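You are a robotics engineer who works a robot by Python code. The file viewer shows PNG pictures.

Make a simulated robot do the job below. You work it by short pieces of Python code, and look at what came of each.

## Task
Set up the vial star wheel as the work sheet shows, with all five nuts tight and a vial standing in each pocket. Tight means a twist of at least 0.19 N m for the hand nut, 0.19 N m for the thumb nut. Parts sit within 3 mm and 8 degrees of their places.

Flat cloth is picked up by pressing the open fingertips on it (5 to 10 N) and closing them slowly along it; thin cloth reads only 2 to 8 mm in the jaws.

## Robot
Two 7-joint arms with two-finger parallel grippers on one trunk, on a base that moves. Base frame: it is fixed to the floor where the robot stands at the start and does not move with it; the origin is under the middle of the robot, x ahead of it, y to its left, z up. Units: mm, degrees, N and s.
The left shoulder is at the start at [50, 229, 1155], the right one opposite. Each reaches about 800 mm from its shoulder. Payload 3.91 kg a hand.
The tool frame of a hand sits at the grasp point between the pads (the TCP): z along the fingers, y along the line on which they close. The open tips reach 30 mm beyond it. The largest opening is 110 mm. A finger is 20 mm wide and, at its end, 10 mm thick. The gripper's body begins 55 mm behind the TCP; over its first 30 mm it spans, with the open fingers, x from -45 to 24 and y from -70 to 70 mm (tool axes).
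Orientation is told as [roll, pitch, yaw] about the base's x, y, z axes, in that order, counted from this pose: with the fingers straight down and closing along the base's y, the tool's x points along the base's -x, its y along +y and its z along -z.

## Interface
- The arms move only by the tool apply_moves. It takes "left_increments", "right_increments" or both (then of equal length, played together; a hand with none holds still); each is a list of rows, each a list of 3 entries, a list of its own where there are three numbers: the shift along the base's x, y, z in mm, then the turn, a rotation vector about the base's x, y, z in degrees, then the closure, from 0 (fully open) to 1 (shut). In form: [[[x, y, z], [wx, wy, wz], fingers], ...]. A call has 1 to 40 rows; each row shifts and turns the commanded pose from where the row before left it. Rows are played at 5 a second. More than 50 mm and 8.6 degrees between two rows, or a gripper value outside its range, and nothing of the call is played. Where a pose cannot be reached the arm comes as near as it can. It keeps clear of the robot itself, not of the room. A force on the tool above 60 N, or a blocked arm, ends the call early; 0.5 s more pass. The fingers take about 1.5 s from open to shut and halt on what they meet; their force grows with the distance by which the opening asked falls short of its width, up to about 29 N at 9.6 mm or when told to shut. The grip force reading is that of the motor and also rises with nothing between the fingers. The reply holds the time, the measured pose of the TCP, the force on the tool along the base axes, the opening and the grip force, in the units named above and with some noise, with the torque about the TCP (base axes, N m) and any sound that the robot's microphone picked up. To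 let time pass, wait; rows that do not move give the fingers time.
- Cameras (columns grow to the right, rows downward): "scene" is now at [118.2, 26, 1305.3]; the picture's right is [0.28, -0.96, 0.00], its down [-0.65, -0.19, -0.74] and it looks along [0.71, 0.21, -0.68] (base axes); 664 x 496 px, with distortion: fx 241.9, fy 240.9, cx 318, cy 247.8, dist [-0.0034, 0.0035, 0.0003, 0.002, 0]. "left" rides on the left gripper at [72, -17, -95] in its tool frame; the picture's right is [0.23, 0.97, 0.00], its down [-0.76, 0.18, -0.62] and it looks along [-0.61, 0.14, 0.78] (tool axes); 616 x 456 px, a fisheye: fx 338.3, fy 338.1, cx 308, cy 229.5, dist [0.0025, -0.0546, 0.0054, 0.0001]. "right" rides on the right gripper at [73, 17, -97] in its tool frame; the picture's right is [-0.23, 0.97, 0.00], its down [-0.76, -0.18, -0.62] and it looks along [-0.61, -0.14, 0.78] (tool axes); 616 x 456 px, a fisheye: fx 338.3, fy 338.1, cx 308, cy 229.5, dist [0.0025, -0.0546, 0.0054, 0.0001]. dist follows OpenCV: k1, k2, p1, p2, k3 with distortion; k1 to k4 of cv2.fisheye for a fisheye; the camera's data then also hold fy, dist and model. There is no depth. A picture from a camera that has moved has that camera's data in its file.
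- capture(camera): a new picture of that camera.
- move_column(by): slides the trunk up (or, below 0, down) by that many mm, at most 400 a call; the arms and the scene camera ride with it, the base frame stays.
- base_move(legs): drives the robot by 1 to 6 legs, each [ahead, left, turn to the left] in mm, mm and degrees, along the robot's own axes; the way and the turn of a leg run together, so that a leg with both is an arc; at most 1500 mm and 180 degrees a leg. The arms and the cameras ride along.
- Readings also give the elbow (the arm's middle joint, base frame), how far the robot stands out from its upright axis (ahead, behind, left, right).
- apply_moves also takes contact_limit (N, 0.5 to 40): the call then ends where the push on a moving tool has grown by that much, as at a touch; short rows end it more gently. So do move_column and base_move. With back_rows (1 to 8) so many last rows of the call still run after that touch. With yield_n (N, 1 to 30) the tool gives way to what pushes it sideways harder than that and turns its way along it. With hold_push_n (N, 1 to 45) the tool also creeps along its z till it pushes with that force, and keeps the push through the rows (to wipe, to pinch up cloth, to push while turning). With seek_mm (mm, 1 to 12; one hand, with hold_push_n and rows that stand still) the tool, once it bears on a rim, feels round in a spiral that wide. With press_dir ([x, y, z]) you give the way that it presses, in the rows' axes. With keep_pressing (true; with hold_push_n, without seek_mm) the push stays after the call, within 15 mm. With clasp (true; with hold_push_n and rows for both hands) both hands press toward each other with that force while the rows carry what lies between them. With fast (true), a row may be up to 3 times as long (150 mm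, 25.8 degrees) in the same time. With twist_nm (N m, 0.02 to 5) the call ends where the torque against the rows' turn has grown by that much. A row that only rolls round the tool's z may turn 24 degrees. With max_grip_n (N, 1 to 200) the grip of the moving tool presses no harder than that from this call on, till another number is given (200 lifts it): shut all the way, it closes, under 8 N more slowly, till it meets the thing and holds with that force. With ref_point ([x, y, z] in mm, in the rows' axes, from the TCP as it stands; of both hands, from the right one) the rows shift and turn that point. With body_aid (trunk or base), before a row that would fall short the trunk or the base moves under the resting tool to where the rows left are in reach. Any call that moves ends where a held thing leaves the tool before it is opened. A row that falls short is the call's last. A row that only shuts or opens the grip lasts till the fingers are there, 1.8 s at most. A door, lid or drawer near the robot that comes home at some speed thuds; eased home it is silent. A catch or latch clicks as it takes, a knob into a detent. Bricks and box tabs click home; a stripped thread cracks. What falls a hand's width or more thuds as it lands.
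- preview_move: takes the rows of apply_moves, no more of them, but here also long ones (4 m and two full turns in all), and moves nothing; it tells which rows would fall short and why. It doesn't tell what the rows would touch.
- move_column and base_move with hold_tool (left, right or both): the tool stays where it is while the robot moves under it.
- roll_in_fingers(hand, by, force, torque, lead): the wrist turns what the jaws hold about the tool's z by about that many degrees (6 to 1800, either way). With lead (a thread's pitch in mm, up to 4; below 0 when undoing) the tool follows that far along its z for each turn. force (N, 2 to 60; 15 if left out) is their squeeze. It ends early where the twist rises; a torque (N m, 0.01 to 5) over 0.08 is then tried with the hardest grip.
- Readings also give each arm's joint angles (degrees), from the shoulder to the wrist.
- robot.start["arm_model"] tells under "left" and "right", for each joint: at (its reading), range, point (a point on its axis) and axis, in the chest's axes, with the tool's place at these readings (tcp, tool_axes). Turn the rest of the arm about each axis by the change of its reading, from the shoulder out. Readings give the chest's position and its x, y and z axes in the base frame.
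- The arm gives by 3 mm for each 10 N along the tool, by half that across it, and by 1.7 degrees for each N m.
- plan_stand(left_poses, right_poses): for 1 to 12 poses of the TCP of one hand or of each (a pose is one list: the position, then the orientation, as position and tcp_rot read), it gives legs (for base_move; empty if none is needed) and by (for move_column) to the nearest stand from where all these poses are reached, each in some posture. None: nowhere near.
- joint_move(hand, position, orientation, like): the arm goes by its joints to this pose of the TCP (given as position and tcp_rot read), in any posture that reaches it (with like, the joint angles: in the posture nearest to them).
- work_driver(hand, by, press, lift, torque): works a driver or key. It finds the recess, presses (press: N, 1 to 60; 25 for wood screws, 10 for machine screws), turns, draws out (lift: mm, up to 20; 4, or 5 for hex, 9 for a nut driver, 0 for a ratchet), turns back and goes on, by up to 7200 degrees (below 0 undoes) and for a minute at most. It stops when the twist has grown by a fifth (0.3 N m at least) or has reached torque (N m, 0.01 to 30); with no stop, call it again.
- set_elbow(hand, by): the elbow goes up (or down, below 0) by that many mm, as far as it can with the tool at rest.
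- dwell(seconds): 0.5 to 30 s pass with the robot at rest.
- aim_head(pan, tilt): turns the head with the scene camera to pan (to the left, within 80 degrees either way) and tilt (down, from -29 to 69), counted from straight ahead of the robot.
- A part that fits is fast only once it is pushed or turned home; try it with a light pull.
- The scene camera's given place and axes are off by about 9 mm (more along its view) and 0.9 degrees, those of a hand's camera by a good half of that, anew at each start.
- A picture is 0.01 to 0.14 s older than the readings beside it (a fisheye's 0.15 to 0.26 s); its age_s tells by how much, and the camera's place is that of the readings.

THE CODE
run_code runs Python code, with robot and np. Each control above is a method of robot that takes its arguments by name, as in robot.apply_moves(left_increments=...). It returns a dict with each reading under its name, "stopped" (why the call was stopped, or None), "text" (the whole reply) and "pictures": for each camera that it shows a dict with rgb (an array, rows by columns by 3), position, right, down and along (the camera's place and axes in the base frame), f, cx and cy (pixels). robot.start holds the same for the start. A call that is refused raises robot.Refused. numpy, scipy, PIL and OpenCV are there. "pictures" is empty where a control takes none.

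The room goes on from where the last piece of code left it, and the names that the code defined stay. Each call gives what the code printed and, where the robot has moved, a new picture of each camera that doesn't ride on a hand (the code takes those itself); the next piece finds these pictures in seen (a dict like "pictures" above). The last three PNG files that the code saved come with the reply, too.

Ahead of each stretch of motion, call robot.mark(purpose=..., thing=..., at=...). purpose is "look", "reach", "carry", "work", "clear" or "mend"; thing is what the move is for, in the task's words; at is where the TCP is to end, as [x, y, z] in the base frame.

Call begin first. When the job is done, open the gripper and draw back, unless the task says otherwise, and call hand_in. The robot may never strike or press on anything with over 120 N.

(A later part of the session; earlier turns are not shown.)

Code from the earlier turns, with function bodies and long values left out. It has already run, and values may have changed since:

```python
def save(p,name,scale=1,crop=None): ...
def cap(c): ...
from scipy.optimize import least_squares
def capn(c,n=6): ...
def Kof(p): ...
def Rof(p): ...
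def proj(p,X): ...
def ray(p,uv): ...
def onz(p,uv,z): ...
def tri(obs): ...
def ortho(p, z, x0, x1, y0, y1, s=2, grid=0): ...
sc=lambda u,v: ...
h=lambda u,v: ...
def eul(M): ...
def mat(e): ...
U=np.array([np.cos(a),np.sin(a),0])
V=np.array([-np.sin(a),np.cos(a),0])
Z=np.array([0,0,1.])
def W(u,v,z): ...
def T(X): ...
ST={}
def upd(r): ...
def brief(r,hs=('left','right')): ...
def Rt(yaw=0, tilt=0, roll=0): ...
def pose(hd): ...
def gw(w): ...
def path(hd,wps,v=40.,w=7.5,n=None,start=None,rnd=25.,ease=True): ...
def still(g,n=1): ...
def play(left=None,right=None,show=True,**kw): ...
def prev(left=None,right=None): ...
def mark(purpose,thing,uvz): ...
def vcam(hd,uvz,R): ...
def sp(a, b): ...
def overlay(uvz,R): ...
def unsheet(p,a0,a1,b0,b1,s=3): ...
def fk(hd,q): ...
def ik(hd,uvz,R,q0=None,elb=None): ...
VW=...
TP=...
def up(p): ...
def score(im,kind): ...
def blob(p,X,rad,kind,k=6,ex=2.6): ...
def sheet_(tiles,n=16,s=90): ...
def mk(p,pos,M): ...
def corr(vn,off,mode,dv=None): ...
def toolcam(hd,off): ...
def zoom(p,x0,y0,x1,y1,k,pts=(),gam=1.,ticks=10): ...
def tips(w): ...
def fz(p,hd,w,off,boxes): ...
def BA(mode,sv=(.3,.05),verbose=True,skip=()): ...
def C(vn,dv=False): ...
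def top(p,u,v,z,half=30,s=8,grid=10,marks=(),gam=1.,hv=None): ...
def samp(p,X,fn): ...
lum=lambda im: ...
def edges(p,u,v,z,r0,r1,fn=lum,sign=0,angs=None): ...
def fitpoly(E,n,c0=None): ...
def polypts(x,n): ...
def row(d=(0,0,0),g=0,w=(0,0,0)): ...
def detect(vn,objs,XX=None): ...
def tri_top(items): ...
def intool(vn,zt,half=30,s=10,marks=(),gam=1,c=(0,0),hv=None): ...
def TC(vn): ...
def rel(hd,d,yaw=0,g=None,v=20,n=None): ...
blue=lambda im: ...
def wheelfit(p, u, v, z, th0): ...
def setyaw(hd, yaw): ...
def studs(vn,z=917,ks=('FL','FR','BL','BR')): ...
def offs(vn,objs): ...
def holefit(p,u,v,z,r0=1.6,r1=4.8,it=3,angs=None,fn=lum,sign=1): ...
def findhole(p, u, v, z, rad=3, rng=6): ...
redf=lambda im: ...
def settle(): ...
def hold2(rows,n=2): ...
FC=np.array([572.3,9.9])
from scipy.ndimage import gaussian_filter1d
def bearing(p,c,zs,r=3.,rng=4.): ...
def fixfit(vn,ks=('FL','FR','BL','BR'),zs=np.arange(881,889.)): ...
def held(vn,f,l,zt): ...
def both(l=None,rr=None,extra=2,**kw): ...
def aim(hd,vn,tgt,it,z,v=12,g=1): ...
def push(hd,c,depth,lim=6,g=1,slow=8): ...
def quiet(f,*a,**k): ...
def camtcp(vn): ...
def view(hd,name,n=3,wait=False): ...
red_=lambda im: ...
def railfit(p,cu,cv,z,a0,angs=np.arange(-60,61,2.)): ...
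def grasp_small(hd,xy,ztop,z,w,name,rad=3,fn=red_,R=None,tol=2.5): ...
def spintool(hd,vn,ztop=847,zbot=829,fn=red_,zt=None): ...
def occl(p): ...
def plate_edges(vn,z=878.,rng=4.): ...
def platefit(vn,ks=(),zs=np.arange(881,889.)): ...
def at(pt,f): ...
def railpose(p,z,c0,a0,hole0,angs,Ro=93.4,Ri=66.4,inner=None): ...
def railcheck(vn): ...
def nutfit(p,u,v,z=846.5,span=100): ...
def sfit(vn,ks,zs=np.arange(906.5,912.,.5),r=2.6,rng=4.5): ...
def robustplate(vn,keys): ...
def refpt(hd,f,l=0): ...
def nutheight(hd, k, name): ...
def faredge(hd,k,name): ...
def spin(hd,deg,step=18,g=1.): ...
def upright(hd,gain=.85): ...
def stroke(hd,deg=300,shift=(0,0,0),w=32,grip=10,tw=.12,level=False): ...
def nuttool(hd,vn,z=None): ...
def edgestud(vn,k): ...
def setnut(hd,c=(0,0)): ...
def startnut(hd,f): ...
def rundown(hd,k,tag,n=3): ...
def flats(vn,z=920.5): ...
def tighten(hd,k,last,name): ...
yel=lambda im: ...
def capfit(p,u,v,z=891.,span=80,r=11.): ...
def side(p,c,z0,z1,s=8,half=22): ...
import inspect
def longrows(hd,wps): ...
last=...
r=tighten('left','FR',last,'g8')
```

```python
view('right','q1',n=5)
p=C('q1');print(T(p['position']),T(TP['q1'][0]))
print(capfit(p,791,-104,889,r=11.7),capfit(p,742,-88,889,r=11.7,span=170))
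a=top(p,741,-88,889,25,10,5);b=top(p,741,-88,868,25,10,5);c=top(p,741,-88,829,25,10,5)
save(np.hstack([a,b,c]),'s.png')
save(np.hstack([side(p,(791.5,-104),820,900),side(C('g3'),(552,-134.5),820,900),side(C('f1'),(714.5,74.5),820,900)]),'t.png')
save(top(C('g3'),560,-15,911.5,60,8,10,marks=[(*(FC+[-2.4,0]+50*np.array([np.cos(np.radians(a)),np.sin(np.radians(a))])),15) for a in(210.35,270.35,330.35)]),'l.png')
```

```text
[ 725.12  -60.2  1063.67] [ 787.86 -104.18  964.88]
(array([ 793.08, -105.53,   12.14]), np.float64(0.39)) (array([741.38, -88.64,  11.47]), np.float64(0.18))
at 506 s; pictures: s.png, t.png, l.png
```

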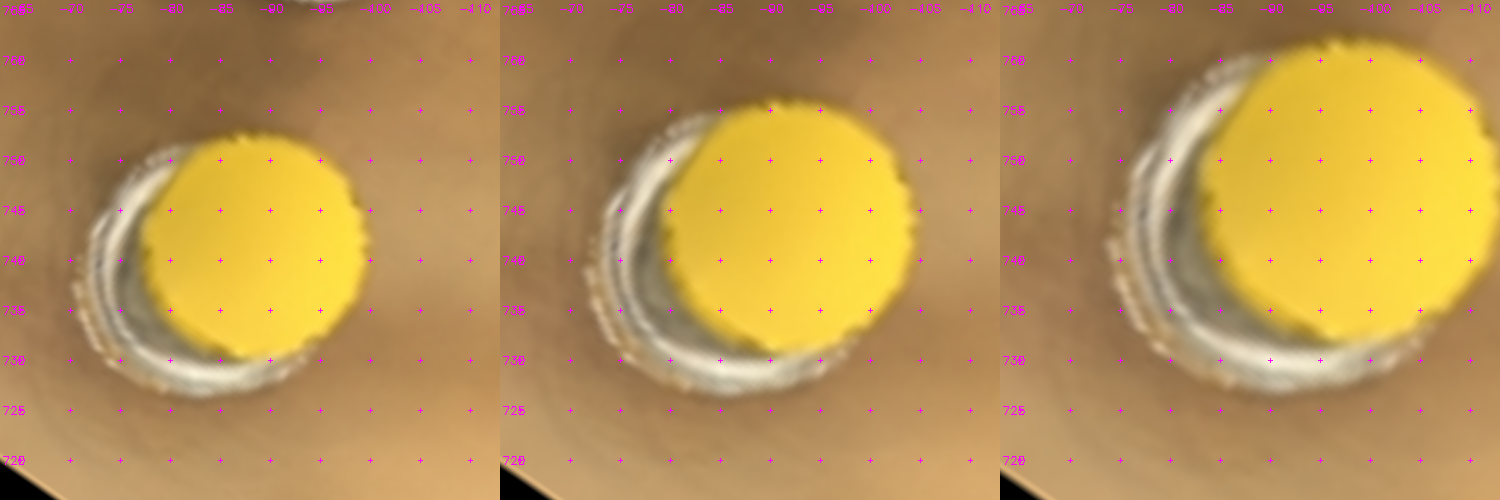

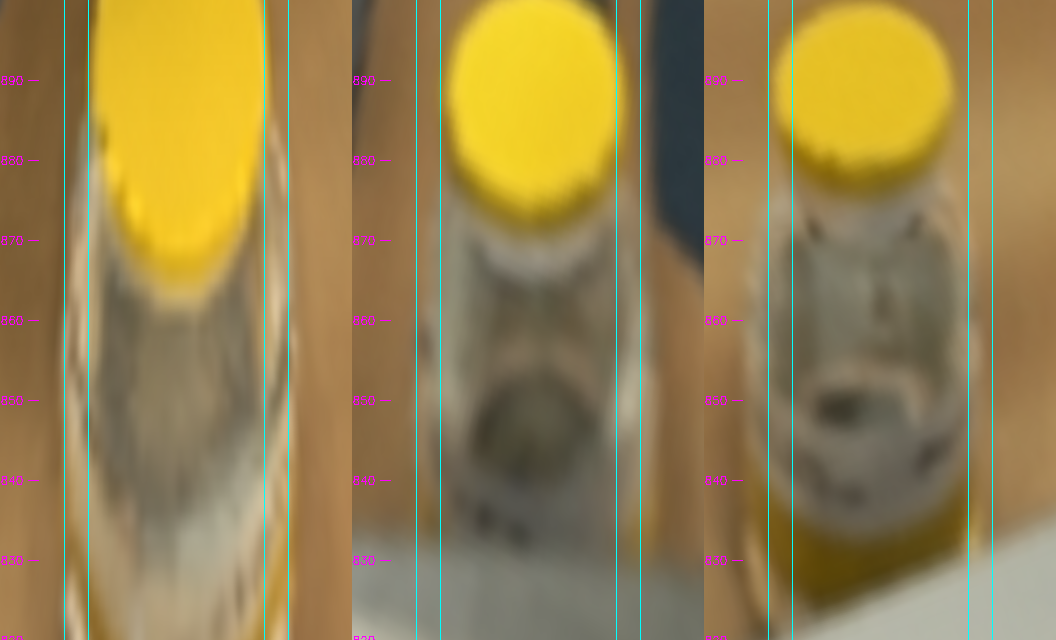

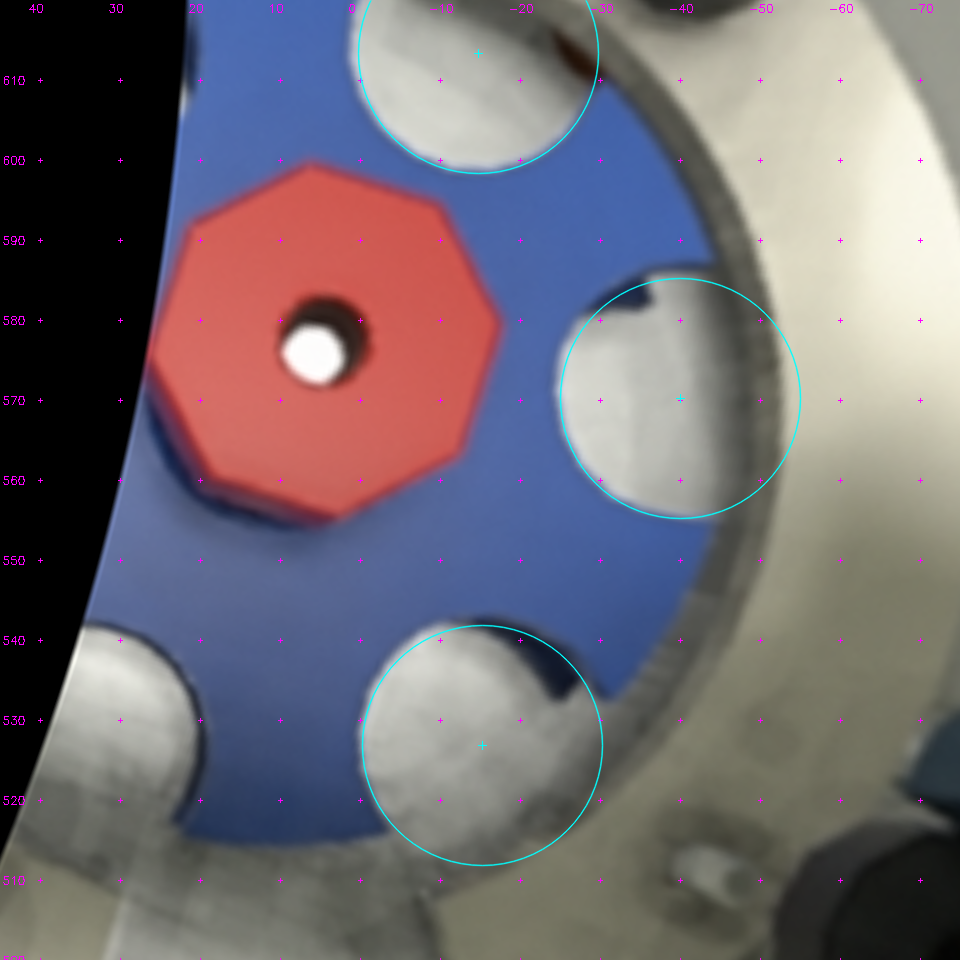

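```python
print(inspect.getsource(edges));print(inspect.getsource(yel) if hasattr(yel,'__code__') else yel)
def yel2(im):
    im=im.astype(float);return np.clip((im[...,1]-im[...,2])/(im[...,1]+im[...,2]+20),.3,.55)*400
def capfit2(p,u,v,z=889.,span=100,r=11.):
    for it in range(3):
        d=np.array([u,v])-T(p['position'])[:2];a0=np.degrees(np.arctan2(d[1],d[0]))
        E,g=edges(p,u,v,z,r-(6 if it==0 else 2.5),r+(6 if it==0 else 2.5),fn=lambda im:im[...,1].astype(float)-im[...,2],sign=-1,angs=a0+np.arange(-span,span+1,3.))
        s=least_squares(lambda x:np.r_[np.hypot(*(E-x[:2]).T)-x[2],(x[2]-r)*.3],[u,v,r],loss='soft_l1',f_scale=.15);u,v=s.x[:2]
    return s.x,np.median(np.abs(s.fun)).round(2)
for vn,(u,v) in [('q1',(792,-105)),('q1',(741,-88)),('q0',(792,-105)),('q0',(741,-88)),('g3',(552,-135)),('g4',(552,-135)),('f0',(715,76)),('f1',(715,76)),('g8',(715,76)),('f5',(798,184)),('f2',(798,184))]:
    print(vn,capfit2(C(vn),u,v))
x,_=capfit2(C('q1'),792,-105)
save(top(C('q1'),792,-105,889,25,12,5,marks=[x]),'s.png')
blue=lambda im:im[...,2].astype(float)-im[...,0]
def pk(a): return FC+50*np.array([np.cos(np.radians(a+.35)),np.sin(np.radians(a+.35))])
```

```text
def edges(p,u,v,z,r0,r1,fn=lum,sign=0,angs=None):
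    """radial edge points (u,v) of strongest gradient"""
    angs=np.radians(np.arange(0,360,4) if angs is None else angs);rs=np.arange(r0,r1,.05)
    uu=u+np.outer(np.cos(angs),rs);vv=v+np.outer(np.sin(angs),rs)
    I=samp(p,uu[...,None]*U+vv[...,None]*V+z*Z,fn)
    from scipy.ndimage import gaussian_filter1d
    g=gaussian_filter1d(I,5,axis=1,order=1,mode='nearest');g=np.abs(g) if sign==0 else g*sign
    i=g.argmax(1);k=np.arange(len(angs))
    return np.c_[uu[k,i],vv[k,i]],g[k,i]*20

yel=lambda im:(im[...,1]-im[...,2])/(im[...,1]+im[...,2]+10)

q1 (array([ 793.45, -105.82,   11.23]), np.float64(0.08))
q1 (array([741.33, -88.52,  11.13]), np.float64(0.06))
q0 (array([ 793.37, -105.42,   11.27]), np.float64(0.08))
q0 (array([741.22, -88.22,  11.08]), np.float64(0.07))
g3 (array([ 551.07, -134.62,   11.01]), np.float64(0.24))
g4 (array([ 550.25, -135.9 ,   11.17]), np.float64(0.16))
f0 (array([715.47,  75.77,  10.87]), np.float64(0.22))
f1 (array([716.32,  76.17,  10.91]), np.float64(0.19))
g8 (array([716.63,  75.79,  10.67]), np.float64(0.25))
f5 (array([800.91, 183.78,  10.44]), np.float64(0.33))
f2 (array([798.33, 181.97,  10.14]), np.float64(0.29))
at 506 s; pictures: s.png
```

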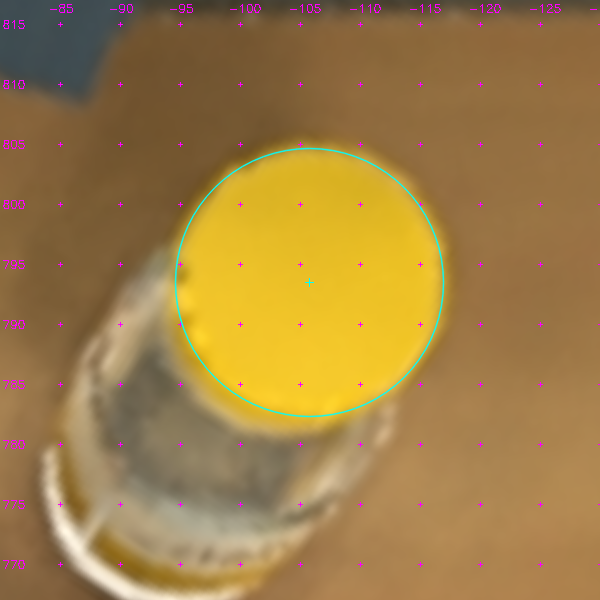

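```python
P=T(pose('left')[0]);mark('reach','vial',(716.3,76,912))
l=path('left',[((P[0],P[1],1002),Rt(-45),gw(36)),((640,40,1002),Rt(-15),gw(40)),((714,75,985),Rt(5),None),((716.3,76,950),Rt(8),None)],v=32,w=7,rnd=15)
rr=path('right',[((792.7,-105.3,938),Rt(-20),gw(40)),((792.7,-105.3,912),None,gw(38))],v=12,rnd=6)
print(len(l),len(rr));prev(l,rr)
```

```text
12 6
every row is in reach
at 506 s; pictures: scene
```

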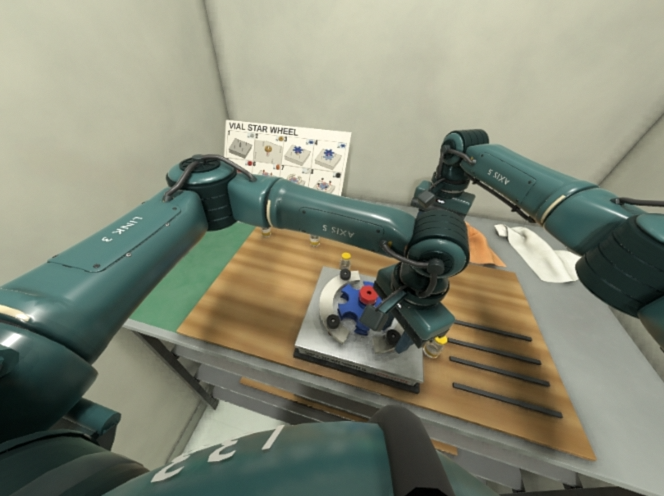

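```python
l=path('left',[((P[0],P[1],1004),Rt(-45),gw(36)),((640,40,1002),Rt(-15),gw(40)),((714,75,985),Rt(5),None),((716.3,76,950),Rt(8),None)],v=28,w=7,rnd=14)
both(l,rr);view('left','h0');view('right','q2')
xl,_=capfit2(C('h0'),716,76,890);xr,_=capfit2(C('q2'),792.7,-105.3,890);print(xl,T(TP['h0'][0]),xr,T(TP['q2'][0]))
save(VW['h0'][1],'l.png',1.5);save(VW['q2'][1],'r.png',1.5)
```

```text
t 509.1 stopped: None
  left uvz [716.85  75.92 951.  ] rot [0.0, 0.1, 20.0] F [-0.2, -1.1, -0.3] Tq [0.03, -0.01, -0.01] w 39.3 ff 0.1 elb [ 512.28  297.18 1146.4 ] q [88.0, 16.0, -89.6, 67.2, -91.7, 89.2, -120.6]
  right uvz [ 792.91 -104.95  913.  ] rot [-0.1, 0.2, -8.1] F [0.3, -0.3, -0.3] Tq [-0.01, 0.0, 0.02] w 39.0 ff 0.2 elb [ 518.47 -224.4  1125.8 ] q [84.2, 3.3, -87.9, 30.8, -94.5, 86.2, -132.5]
   left_mean force : [0.81, 0.11, 0.12]
   right_mean force : [0.31, 0.12, 0.1]
   left joints allow a turn about the tool's z of : [50.0, -290.0]
   right joints allow a turn about the tool's z of : [300.0, -40.0]
[717.58  76.89  11.08] [716.85  75.92 950.43] [ 793.33 -105.47   10.93] [ 792.91 -104.95  912.71]
at 509 s; pictures: scene, l.png, r.png
```

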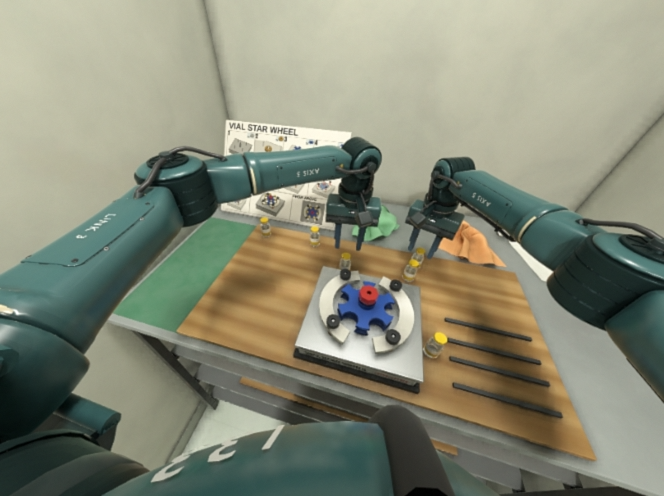

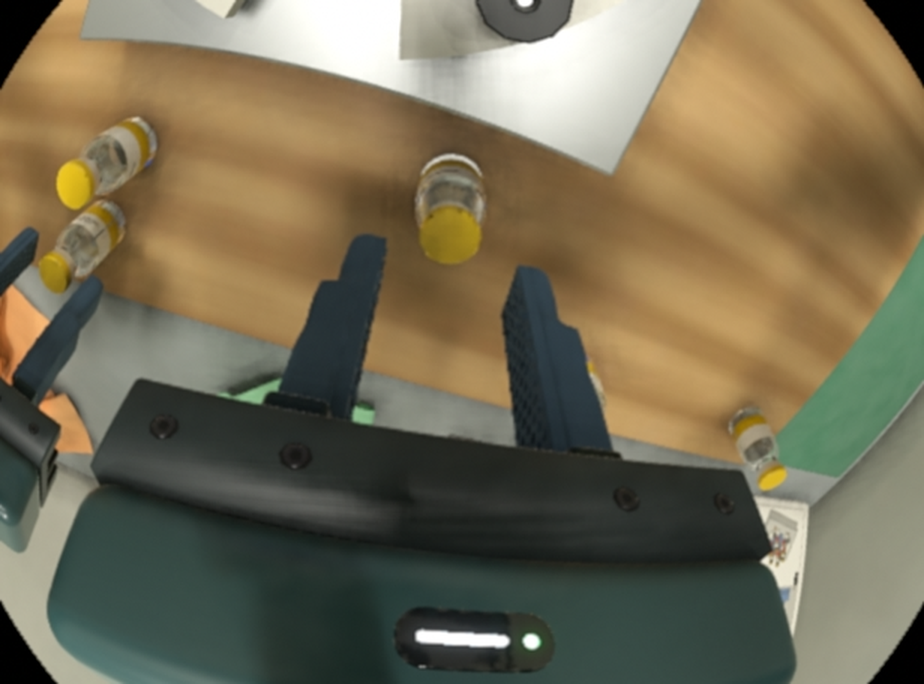

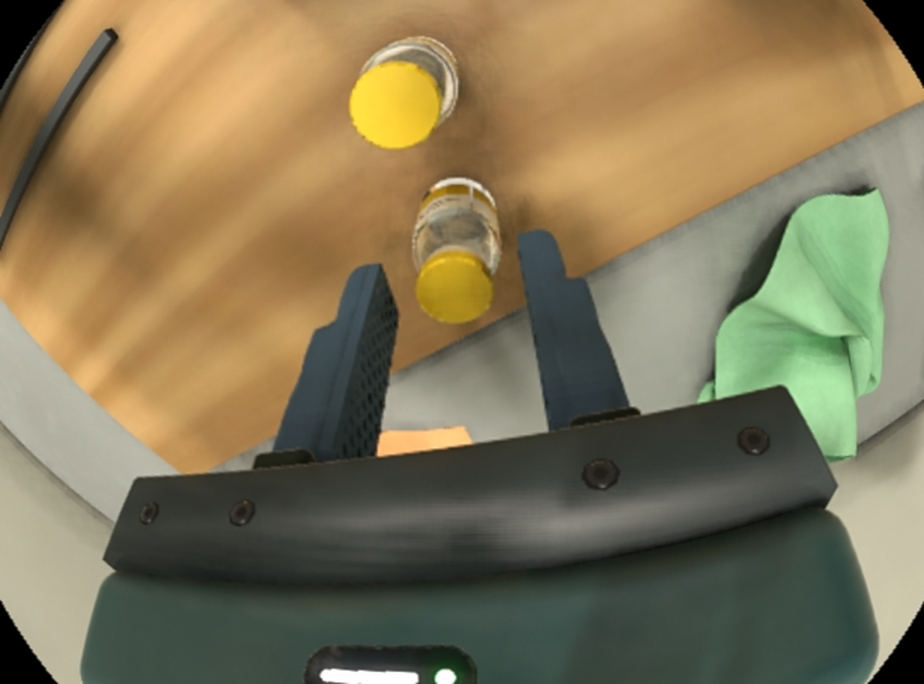

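```python
l=path('left',[((717.0,76.4,932),None,gw(38)),((717.0,76.4,912),None,gw(36))],v=13,rnd=4)
both(l,None,extra=1)
play(left=still(1.),right=still(1.),max_grip_n=18)
view('left','h1');view('right','q3')
def vialtool(vn):
    q=TC(vn);zt=TP[vn][0][2]-890
    x,e=capfit2(q,0,0,-zt)
    print('  cap in tool',x,e,'zt',round(zt,1));return x,zt
xl,zl=vialtool('h1');xr,zr=vialtool('q3')
save(np.hstack([intool('h1',zl+61,25,8,marks=[(0,0,14)]),intool('q3',zr+61,25,8,marks=[(0,0,14)])]),'s.png')
save(VW['h1'][1],'l.png',1.5);save(VW['q3'][1],'r.png',1.5)
```

```text
t 510.6 stopped: None
  left uvz [716.56  75.98 912.3 ] rot [0.0, 0.1, 20.0] F [0.0, -0.1, 0.7] Tq [-0.03, 0.0, 0.0] w 36.1 ff 0.0 elb [ 512.5   295.81 1127.1 ] q [84.6, 15.8, -91.2, 66.5, -93.7, 85.6, -121.0]
   left joints allow a turn about the tool's z of : [50.0, -290.0]
t 511.7 stopped: None
  left uvz [716.58  76.08 912.4 ] rot [0.0, 0.1, 20.0] F [-1.3, 0.5, 0.1] Tq [-0.01, 0.01, 0.01] w 20.9 ff 15.7 elb [ 512.45  297.97 1126.9 ] q [84.6, 15.8, -91.2, 66.5, -93.7, 85.6, -121.0]
  right uvz [ 792.91 -104.95  913.  ] rot [-0.1, 0.2, -8.1] F [0.0, 0.2, -0.1] Tq [-0.01, -0.02, -0.02] w 20.9 ff 16.7 elb [ 518.47 -224.4  1125.8 ] q [84.2, 3.3, -87.9, 30.8, -94.5, 86.2, -132.5]
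   left_mean force : [-0.09, -0.07, -0.02]
   right_mean force : [-0.05, -0.16, 0.27]
   left joints allow a turn about the tool's z of : [50.0, -290.0]
   right joints allow a turn about the tool's z of : [300.0, -40.0]
  cap in tool [ 1.85  0.25 10.57] 0.24 zt 22.7
  cap in tool [ 1.28 -0.31 10.5 ] 0.23 zt 22.7
at 512 s; pictures: scene, s.png, l.png, r.png
```

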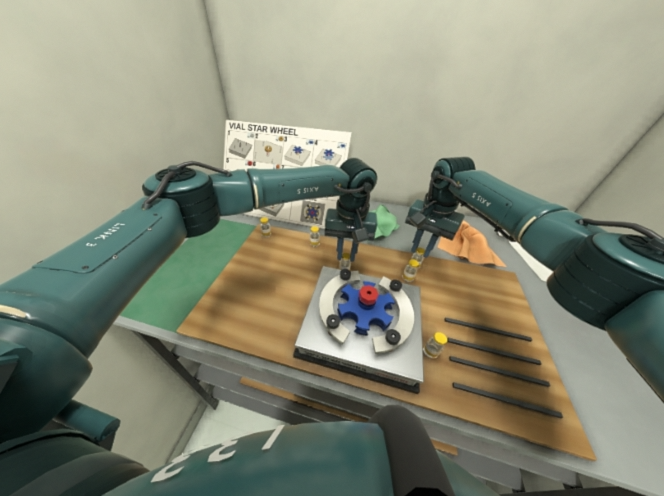

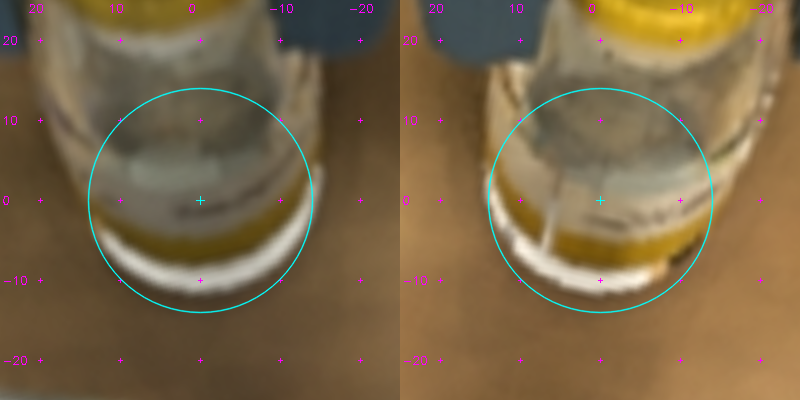

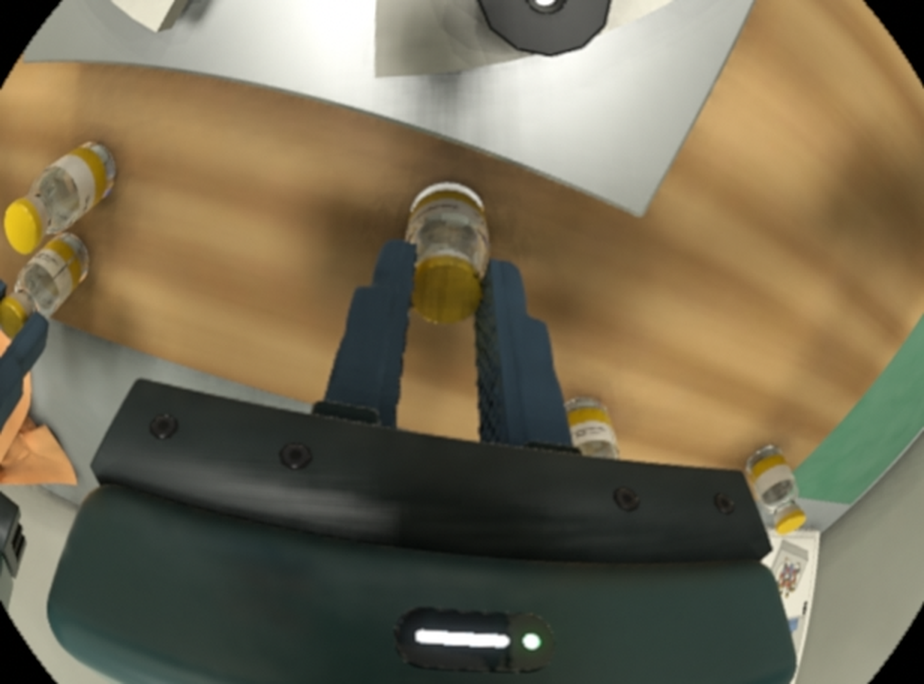

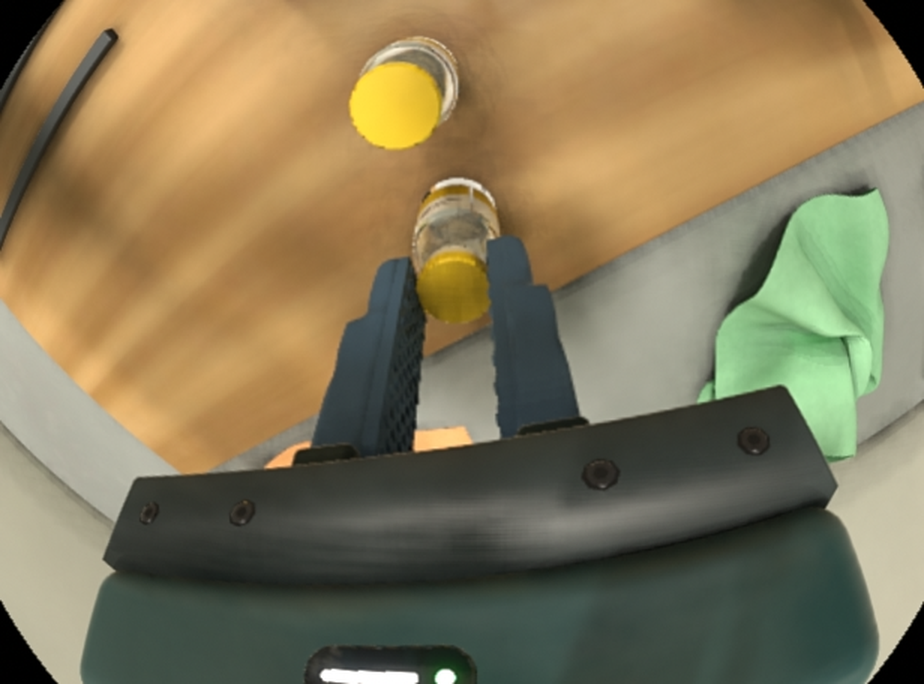

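```python
IV={'left':(1.1,0.,83.4),'right':(.7,0.,83.7)}
def tcpfor(hd,tgt,yaw): 
    f=IV[hd][0];return np.array(tgt)-f*np.array([np.cos(np.radians(yaw)),np.sin(np.radians(yaw))])
P=T(pose('left')[0]);t=tcpfor('left',pk(30),15);mark('carry','vial',(*t,962))
l=path('left',[((P[0],P[1],1018),None,1),((t[0]+6,t[1],1020),Rt(15),1),((t[0],t[1],1004),None,1)],v=26,rnd=16)
print(len(l));both(l,None)
view('left','h2');save(VW['h2'][1],'l.png',1.5)
def outline(c=FC,rp=15.6):
    return [(*(pk(a)-FC+c),rp) for a in range(30,360,60)]+[(*c,56.5)]
save(top(C('h2'),585,10,911.5,70,7,10,marks=outline()),'s.png')
```

```text
11
t 514.4 stopped: None
  left uvz [ 613.75   35.78 1003.2 ] rot [0.1, 0.2, 26.9] F [0.5, 0.1, -0.3] Tq [0.0, 0.03, -0.02] w 20.9 ff 15.9 elb [ 508.22  313.18 1171.4 ] q [92.4, 19.6, -86.4, 92.3, -87.4, 94.3, -91.9]
   left_mean force : [-0.46, 0.16, -0.49]
   right_mean force : [-0.46, -0.21, 0.08]
   left joints allow a turn about the tool's z of : [80.0, -260.0]
at 514 s; pictures: scene, l.png, s.png
```

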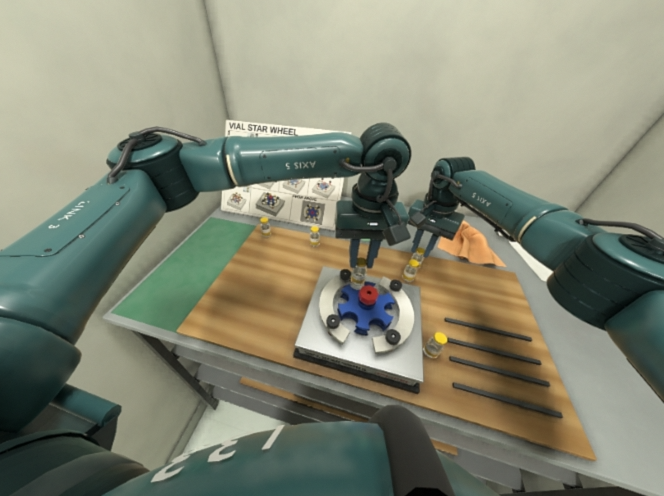

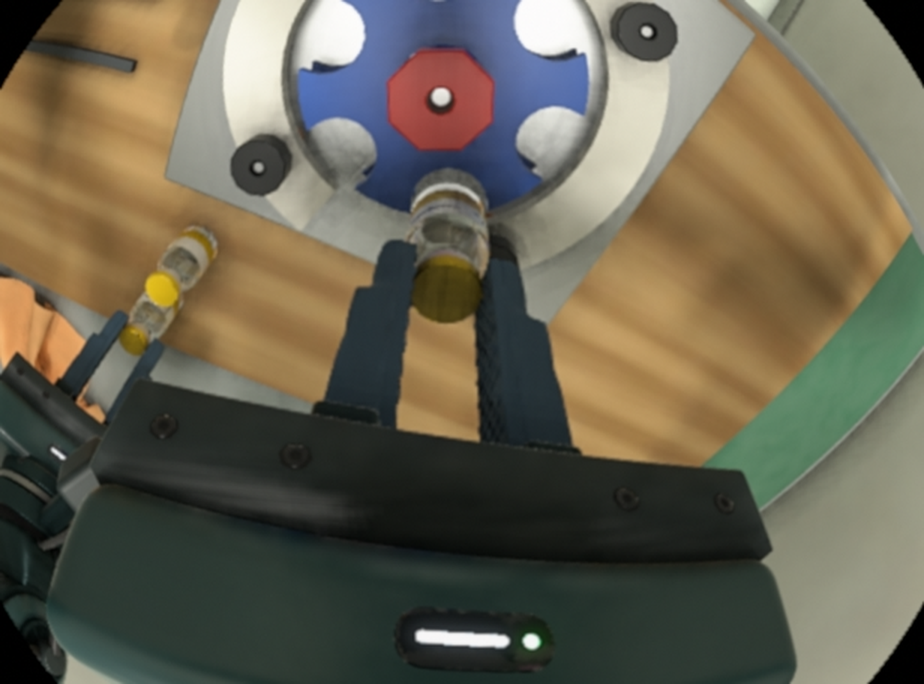

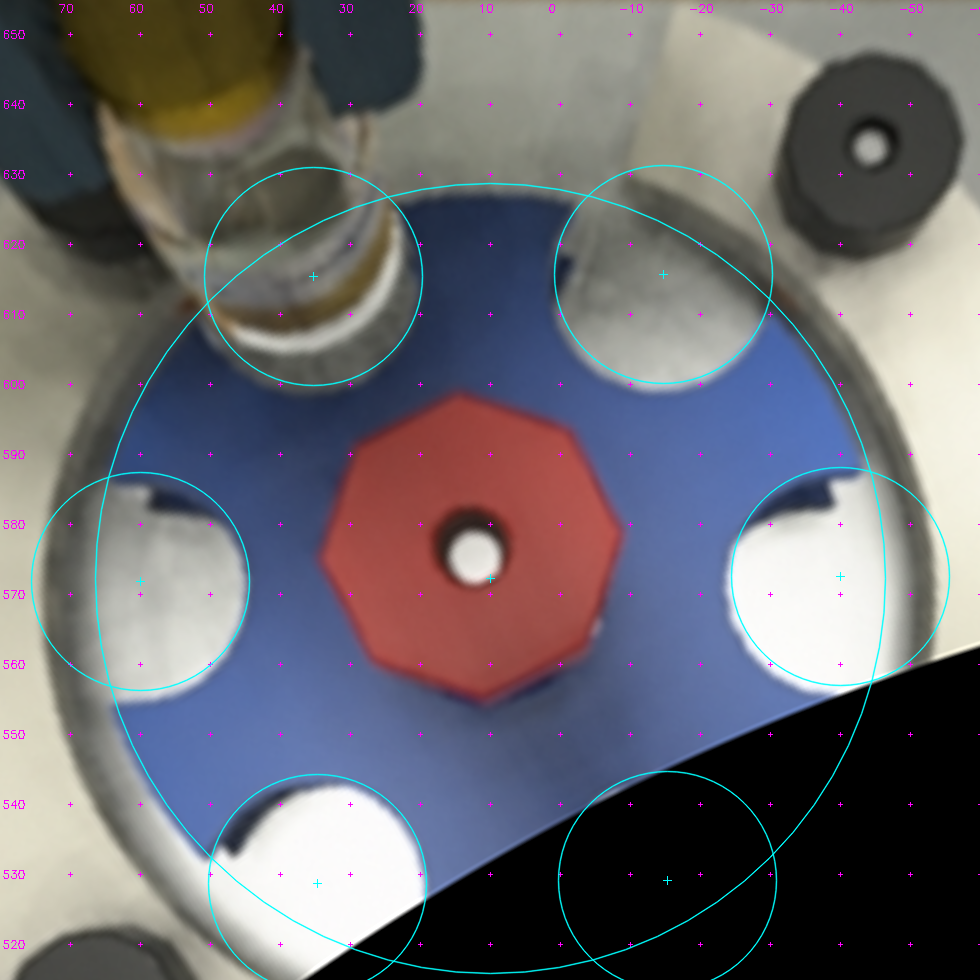

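```python
def wheelpose(vn,skip=(),c0=FC,rp=15.6,show=True):
    p=C(vn);cam=T(p['position']);x=np.r_[c0,.35,0.,rp]
    for it,rng in enumerate((4,2)):
        D=[]
        for a in range(30,360,60):
            if a in skip: continue
            aa=np.radians(a+x[2]);c=x[:2]+50*np.array([np.cos(aa),np.sin(aa)])
            for t in np.radians(a+180+np.arange(-96,97,4.)):
                n=np.array([np.cos(t),np.sin(t)]);q=c+x[4]*n
                z=911.5 if n@(cam[:2]-q)>0 else 906.5
                s=np.arange(-rng-1,rng+1,.05);X=(q[0]+s*n[0])[:,None]*U+(q[1]+s*n[1])[:,None]*V+(z+x[3])*Z
                uv=proj(p,X[[0,-1]])
                if (uv[:,0]<6).any() or (uv[:,0]>610).any() or (uv[:,1]<4).any() or (uv[:,1]>285).any(): continue
                im=samp(p,X[None],lambda a:a)[0].astype(float);i0=im[:12].mean(0);i1=im[-12:].mean(0)
                if not(i1[2]>i1[0]*1.3 and abs(i0[2]-i0[0])<.2*i0[0] and i0[0]>i1[0]+25): continue
                g=-gaussian_filter1d(im[:,0],6,order=1,mode='nearest');k=g.argmax()
                D.append((a,z,*(X[k]@U,X[k]@V),z+x[3]))
        D=np.array(D)
        def res(y):
            pts=cam[:2]+(D[:,2:4]-cam[:2])*((cam[2]-D[:,1]-y[3])/(cam[2]-D[:,4]))[:,None]
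            aa=np.radians(D[:,0]+y[2]);return np.r_[np.hypot(*(pts-y[:2]-50*np.c_[np.cos(aa),np.sin(aa)]).T)-y[4],y[3]*.15,(y[4]-rp)*2,(y[2]-.35)*.5]
        s=least_squares(res,x,loss='cauchy',f_scale=.2);x=s.x
    if show: print('  wheel',x.round(2),'n',len(D),'med',np.median(np.abs(s.fun)).round(2),{int(a):int((D[:,0]==a).sum()) for a in np.unique(D[:,0])})
    return x
def pocket(x,a,r=50.3): return x[:2]+r*np.array([np.cos(np.radians(a+x[2])),np.sin(np.radians(a+x[2]))])
for vn in('g3','g4','f1','g8','h2'): x=wheelpose(vn)
print(pocket(x,30),held('h2',*IV['left']))
save(np.hstack([intool(n,83.6,25,8,marks=[(1,0,13)]) for n in('h1','h2')]),'s.png')
```

```text
wheel [570.01  10.66   0.68   1.96  15.33] n 161 med 0.17 {150: 29, 210: 39, 270: 44, 330: 49}
  wheel [569.33   9.39   0.58   2.66  15.27] n 148 med 0.2 {150: 30, 210: 37, 270: 41, 330: 40}
  wheel [571.22   9.83   0.39   1.73  15.44] n 41 med 0.09 {30: 15, 90: 5, 150: 10, 270: 7, 330: 4}
  wheel [570.45   9.19   0.71   2.84  15.42] n 70 med 0.11 {30: 17, 90: 23, 150: 7, 210: 7, 330: 16}
  wheel [570.98  10.4    0.56   1.22  15.78] n 205 med 0.11 {30: 46, 90: 44, 150: 36, 270: 32, 330: 47}
[614.3   35.98] [614.59  36.1  919.75]
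at 514 s; pictures: s.png
```

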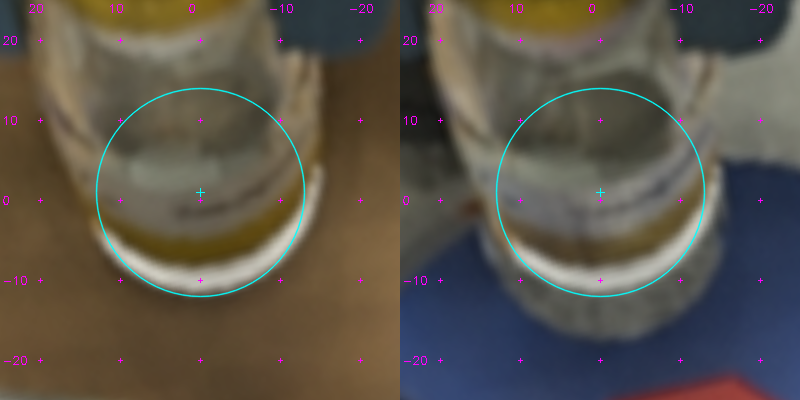

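```python
def lower(hd,c):
    z=T(pose(hd)[0])[2];tot=z-(878.5+IV[hd][2])+3.5
    rows=[row((c[0],c[1],-3),1)];left=tot-3
    while left>.01:
        s=min(left,5 if left>9 else 2.2);rows.append(row((0,0,-s),1));left-=s
    r=play(**{hd:rows},contact_limit=2.5);zb=ST[hd+'_position'][2]-IV[hd][2];print('  vial bottom',round(zb,1));return zb
zb=lower('left',(-.5,-.15))
view('left','h3',wait=not ST['stopped']);save(VW['h3'][1],'l.png',1.5)
```

```text
t 517.2 stopped: stopped in row 12 (left hand): the force on the tool changed by as much as was asked; the commanded pose now lies on the row's line, as far along as the tool got
  left uvz [614.37  35.34 961.6 ] rot [0.1, 0.2, 26.9] F [-0.2, -0.6, 0.9] Tq [0.01, 0.02, 0.01] w 20.9 ff 15.8 elb [ 508.7  318.8 1149.5] q [88.6, 19.9, -88.9, 93.1, -91.1, 90.7, -91.7]
   left joints allow a turn about the tool's z of : [80.0, -260.0]
   stopped in row 12 (left hand) : the force on the tool changed by as much as was asked; the commanded pose now lies on the row's line, as far along as the tool got
  vial bottom 878.2
at 517 s; pictures: scene, l.png
```

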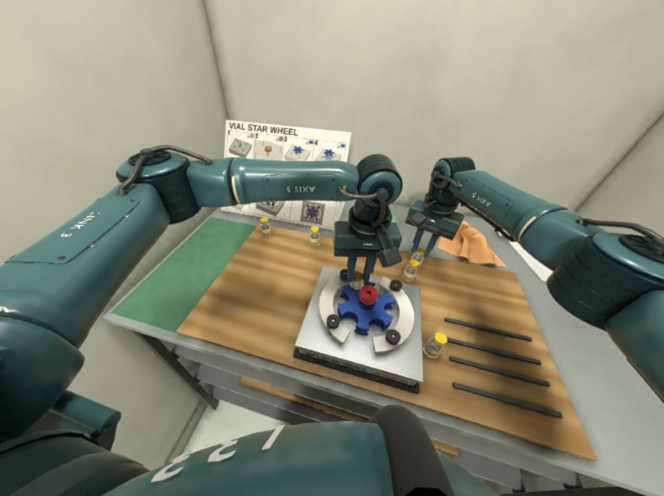

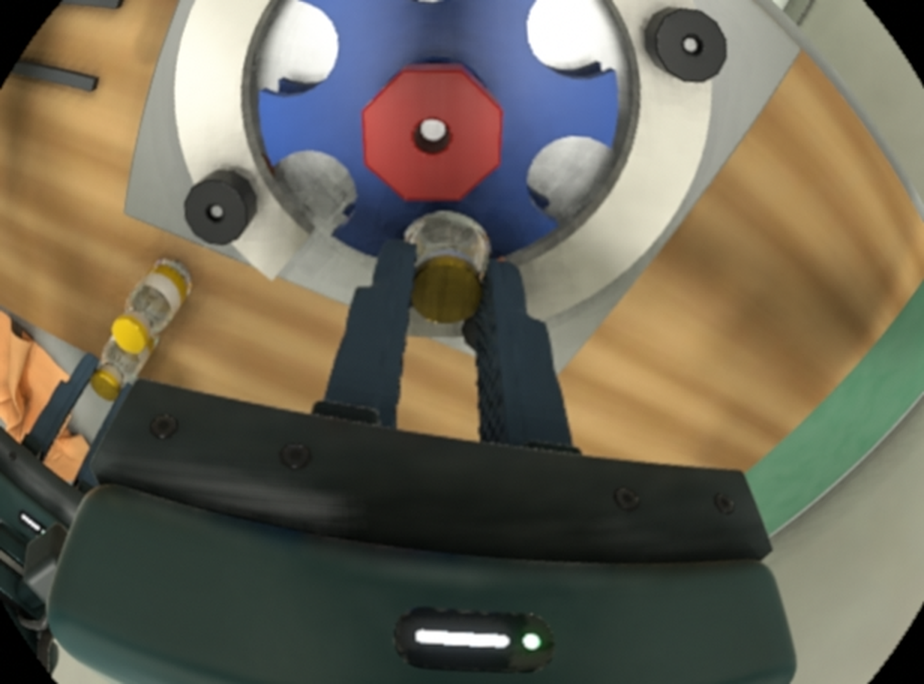

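```python
mark('clear','vial',(614.4,35.3,995))
play(left=[row((0,0,0),gw(35))],show=False)
P=T(pose('left')[0]);Q=T(pose('right')[0]);t=tcpfor('right',pk(330)+[-.8,0],-15)
l=path('left',[((P[0],P[1],996),None,gw(35)),((780,172,992),Rt(30),gw(40)),((798.2,184,950),Rt(30),None)],v=30,w=7,rnd=12)
rr=path('right',[((Q[0],Q[1],1018),None,1),((t[0]+6,t[1]-2,1020),Rt(-15),1),((t[0],t[1],1004),None,1)],v=25,rnd=16)
print(len(l),len(rr));prev(l,rr)
mark('carry','vial',(*t,962));both(l,rr)
view('left','h4');view('right','q4')
xl,_=capfit2(C('h4'),798,184,890);print(xl,T(TP['h4'][0]))
x=wheelpose('q4',skip=(30,));c=pocket(x,330)-held('q4',*IV['right'])[:2];print(c)
save(VW['h4'][1],'l.png',1.5);save(VW['q4'][1],'r.png',1.5);save(np.hstack([intool(n,83.6,25,8,marks=[(1,0,13)]) for n in('q3','q4')]),'s.png')
```

```text
12 15
every row is in reach
t 521.3 stopped: None
  left uvz [798.16 183.36 950.8 ] rot [-0.2, -0.4, 42.3] F [0.5, 1.0, -0.2] Tq [0.0, 0.0, -0.05] w 40.1 ff 0.0 elb [ 514.34  287.65 1145.8 ] q [88.0, 14.7, -88.5, 39.1, -92.3, 88.7, -125.2]
  right uvz [ 613.75  -14.73 1004.7 ] rot [-0.2, 0.0, -3.3] F [0.3, -0.2, -1.1] Tq [-0.02, -0.02, -0.02] w 20.9 ff 16.4 elb [ 509.04 -294.78 1163.8 ] q [90.8, 16.3, -84.2, 90.3, -89.0, 96.2, -90.9]
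   left_mean force : [-0.25, -0.01, 0.18]
   right_mean force : [-0.44, -0.13, -0.42]
   left joints allow a turn about the tool's z of : [40.0, -290.0]
   right joints allow a turn about the tool's z of : [260.0, -80.0]
[799.22 183.65  11.08] [798.16 183.36 951.17]
  wheel [573.88   7.17   0.48 -15.13  13.1 ] n 167 med 0.3 {90: 39, 210: 38, 270: 46, 330: 44}
[ 3.43 -2.51]
at 521 s; pictures: scene, l.png, r.png, s.png
```

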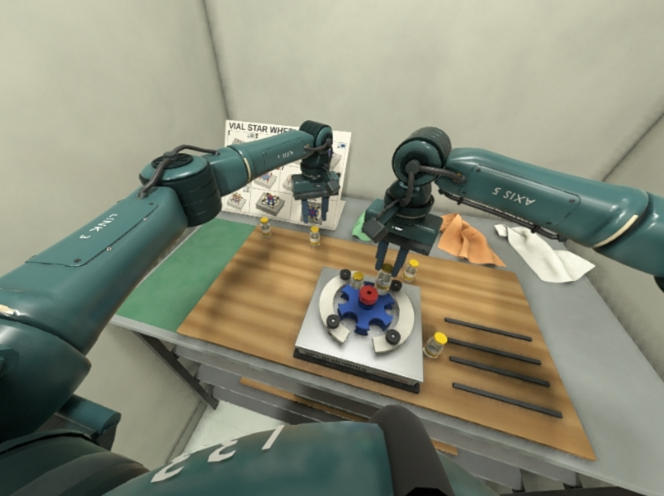

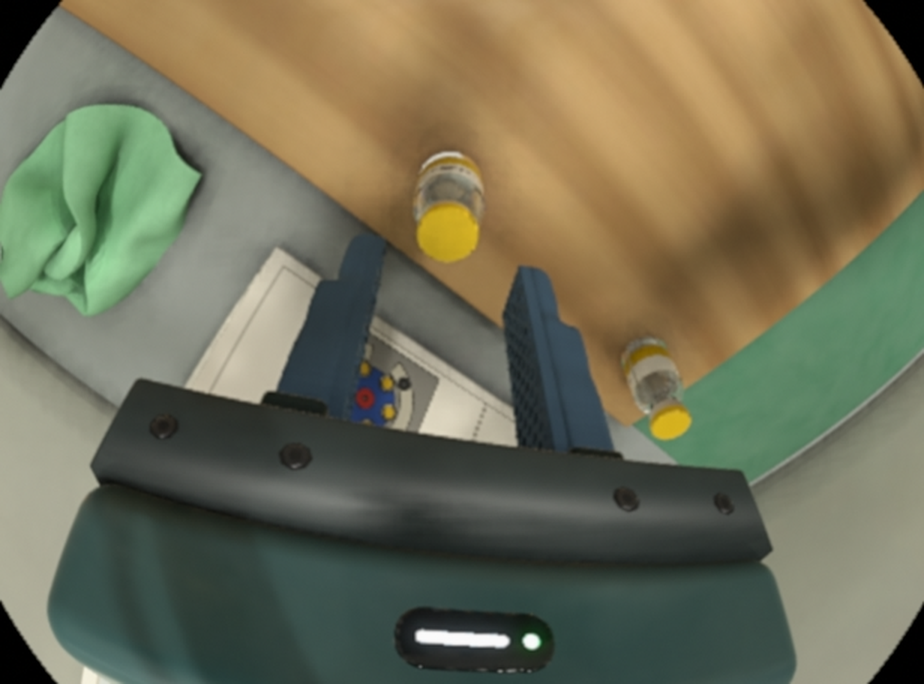

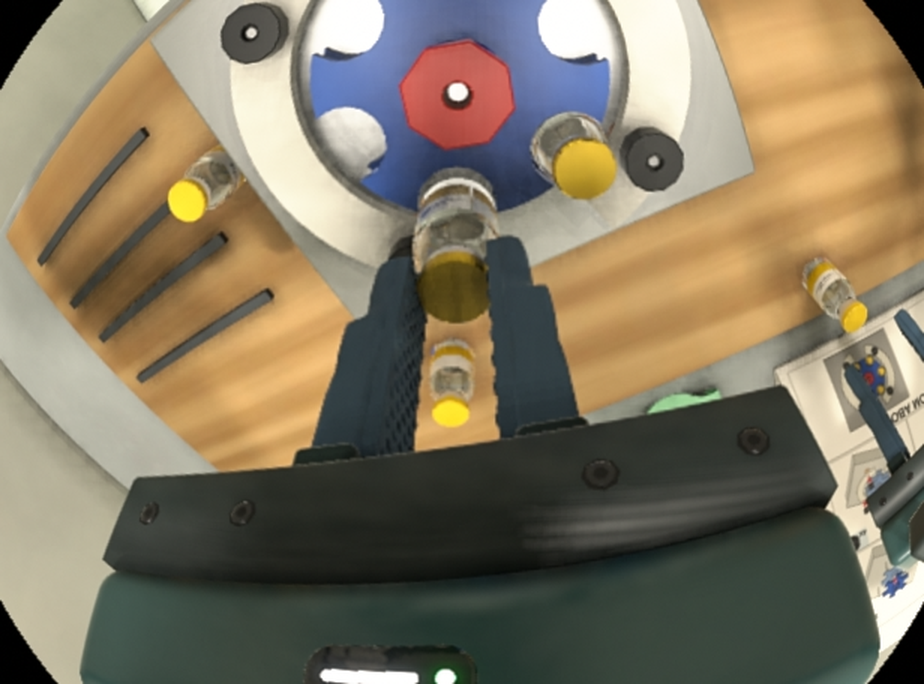

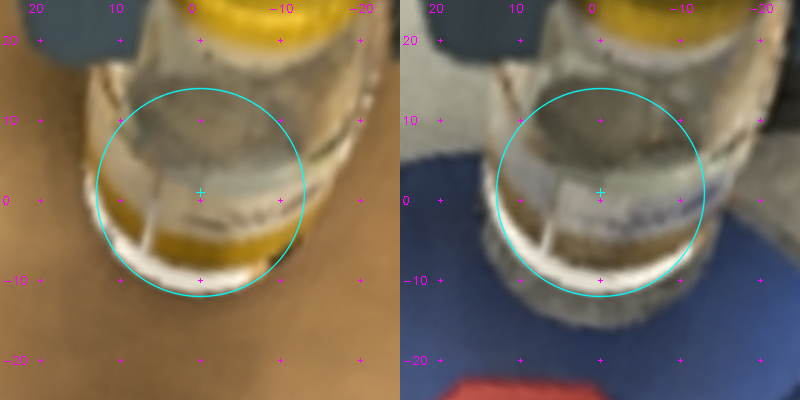

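```python
def wheelpose(vn,skip=(),c0=FC,rp=15.6,show=True):
    p=C(vn);cam=T(p['position']);x=np.r_[c0,.35,0.,rp]
    for it,rng in enumerate((4,2)):
        D=[]
        for a in range(30,360,60):
            if a in skip: continue
            aa=np.radians(a+x[2]);c=x[:2]+50*np.array([np.cos(aa),np.sin(aa)])
            for t in np.radians(a+180+np.arange(-96,97,4.)):
                n=np.array([np.cos(t),np.sin(t)]);q=c+x[4]*n
                z=911.5 if n@(cam[:2]-q)>0 else 906.5
                s=np.arange(-rng-1,rng+1,.05);X=(q[0]+s*n[0])[:,None]*U+(q[1]+s*n[1])[:,None]*V+(z+x[3])*Z
                uv=proj(p,X[[0,-1]])
                if (uv[:,0]<6).any() or (uv[:,0]>610).any() or (uv[:,1]<4).any() or (uv[:,1]>285).any(): continue
                im=samp(p,X[None],lambda a:a)[0].astype(float);i0=im[:12].mean(0);i1=im[-12:].mean(0)
                if not(i1[2]>i1[0]*1.3 and abs(i0[2]-i0[0])<.2*i0[0] and i0[0]>i1[0]+25): continue
                g=-gaussian_filter1d(im[:,0],6,order=1,mode='nearest');k=g.argmax()
                D.append((a,z,*(X[k]@U,X[k]@V),z+x[3]))
        D=np.array(D)
        def raw(y):
            pts=cam[:2]+(D[:,2:4]-cam[:2])*((cam[2]-D[:,1]-y[3])/(cam[2]-D[:,4]))[:,None]
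            aa=np.radians(D[:,0]+y[2]);return np.hypot(*(pts-y[:2]-50*np.c_[np.cos(aa),np.sin(aa)]).T)-y[4]
        for sc in((1.,.6,.4) if it==0 else (.4,.25,.25)):
            w=1/np.sqrt(1+(raw(x)/sc)**2)**2 if (it or sc<1) else np.ones(len(D))
            x=least_squares(lambda y:np.r_[raw(y)*w,(y[3]-1)*.4,(y[4]-rp)*6,(y[2]-.45)*2],x,loss='soft_l1' if (it==0 and sc==1) else 'linear',f_scale=.5).x
    if show: print('  wheel',x.round(2),'n',len(D),'med',np.median(np.abs(raw(x))).round(2),{int(a):int((D[:,0]==a).sum()) for a in np.unique(D[:,0])})
    return x
wheelpose('h2');x=wheelpose('q4',skip=(30,));c=pocket(x,330)-held('q4',*IV['right'])[:2];print(c,T(TP['q4'][0]))
def wmarks(x): return [(*pocket(x,a,50),x[4]) for a in range(30,360,60)]+[(*x[:2],56.5)]
save(top(C('q4'),585,5,911.5+x[3],70,7,10,marks=wmarks(x)),'s.png')
```

```text
wheel [570.88  10.37   0.54   0.94  15.63] n 214 med 0.17 {30: 47, 90: 49, 150: 36, 270: 33, 330: 49}
  wheel [571.9    8.21   0.54   0.52  15.61] n 162 med 0.3 {90: 36, 210: 33, 270: 49, 330: 44}
[ 1.47 -1.43] [ 613.75  -14.73 1004.19]
at 521 s; pictures: s.png
```

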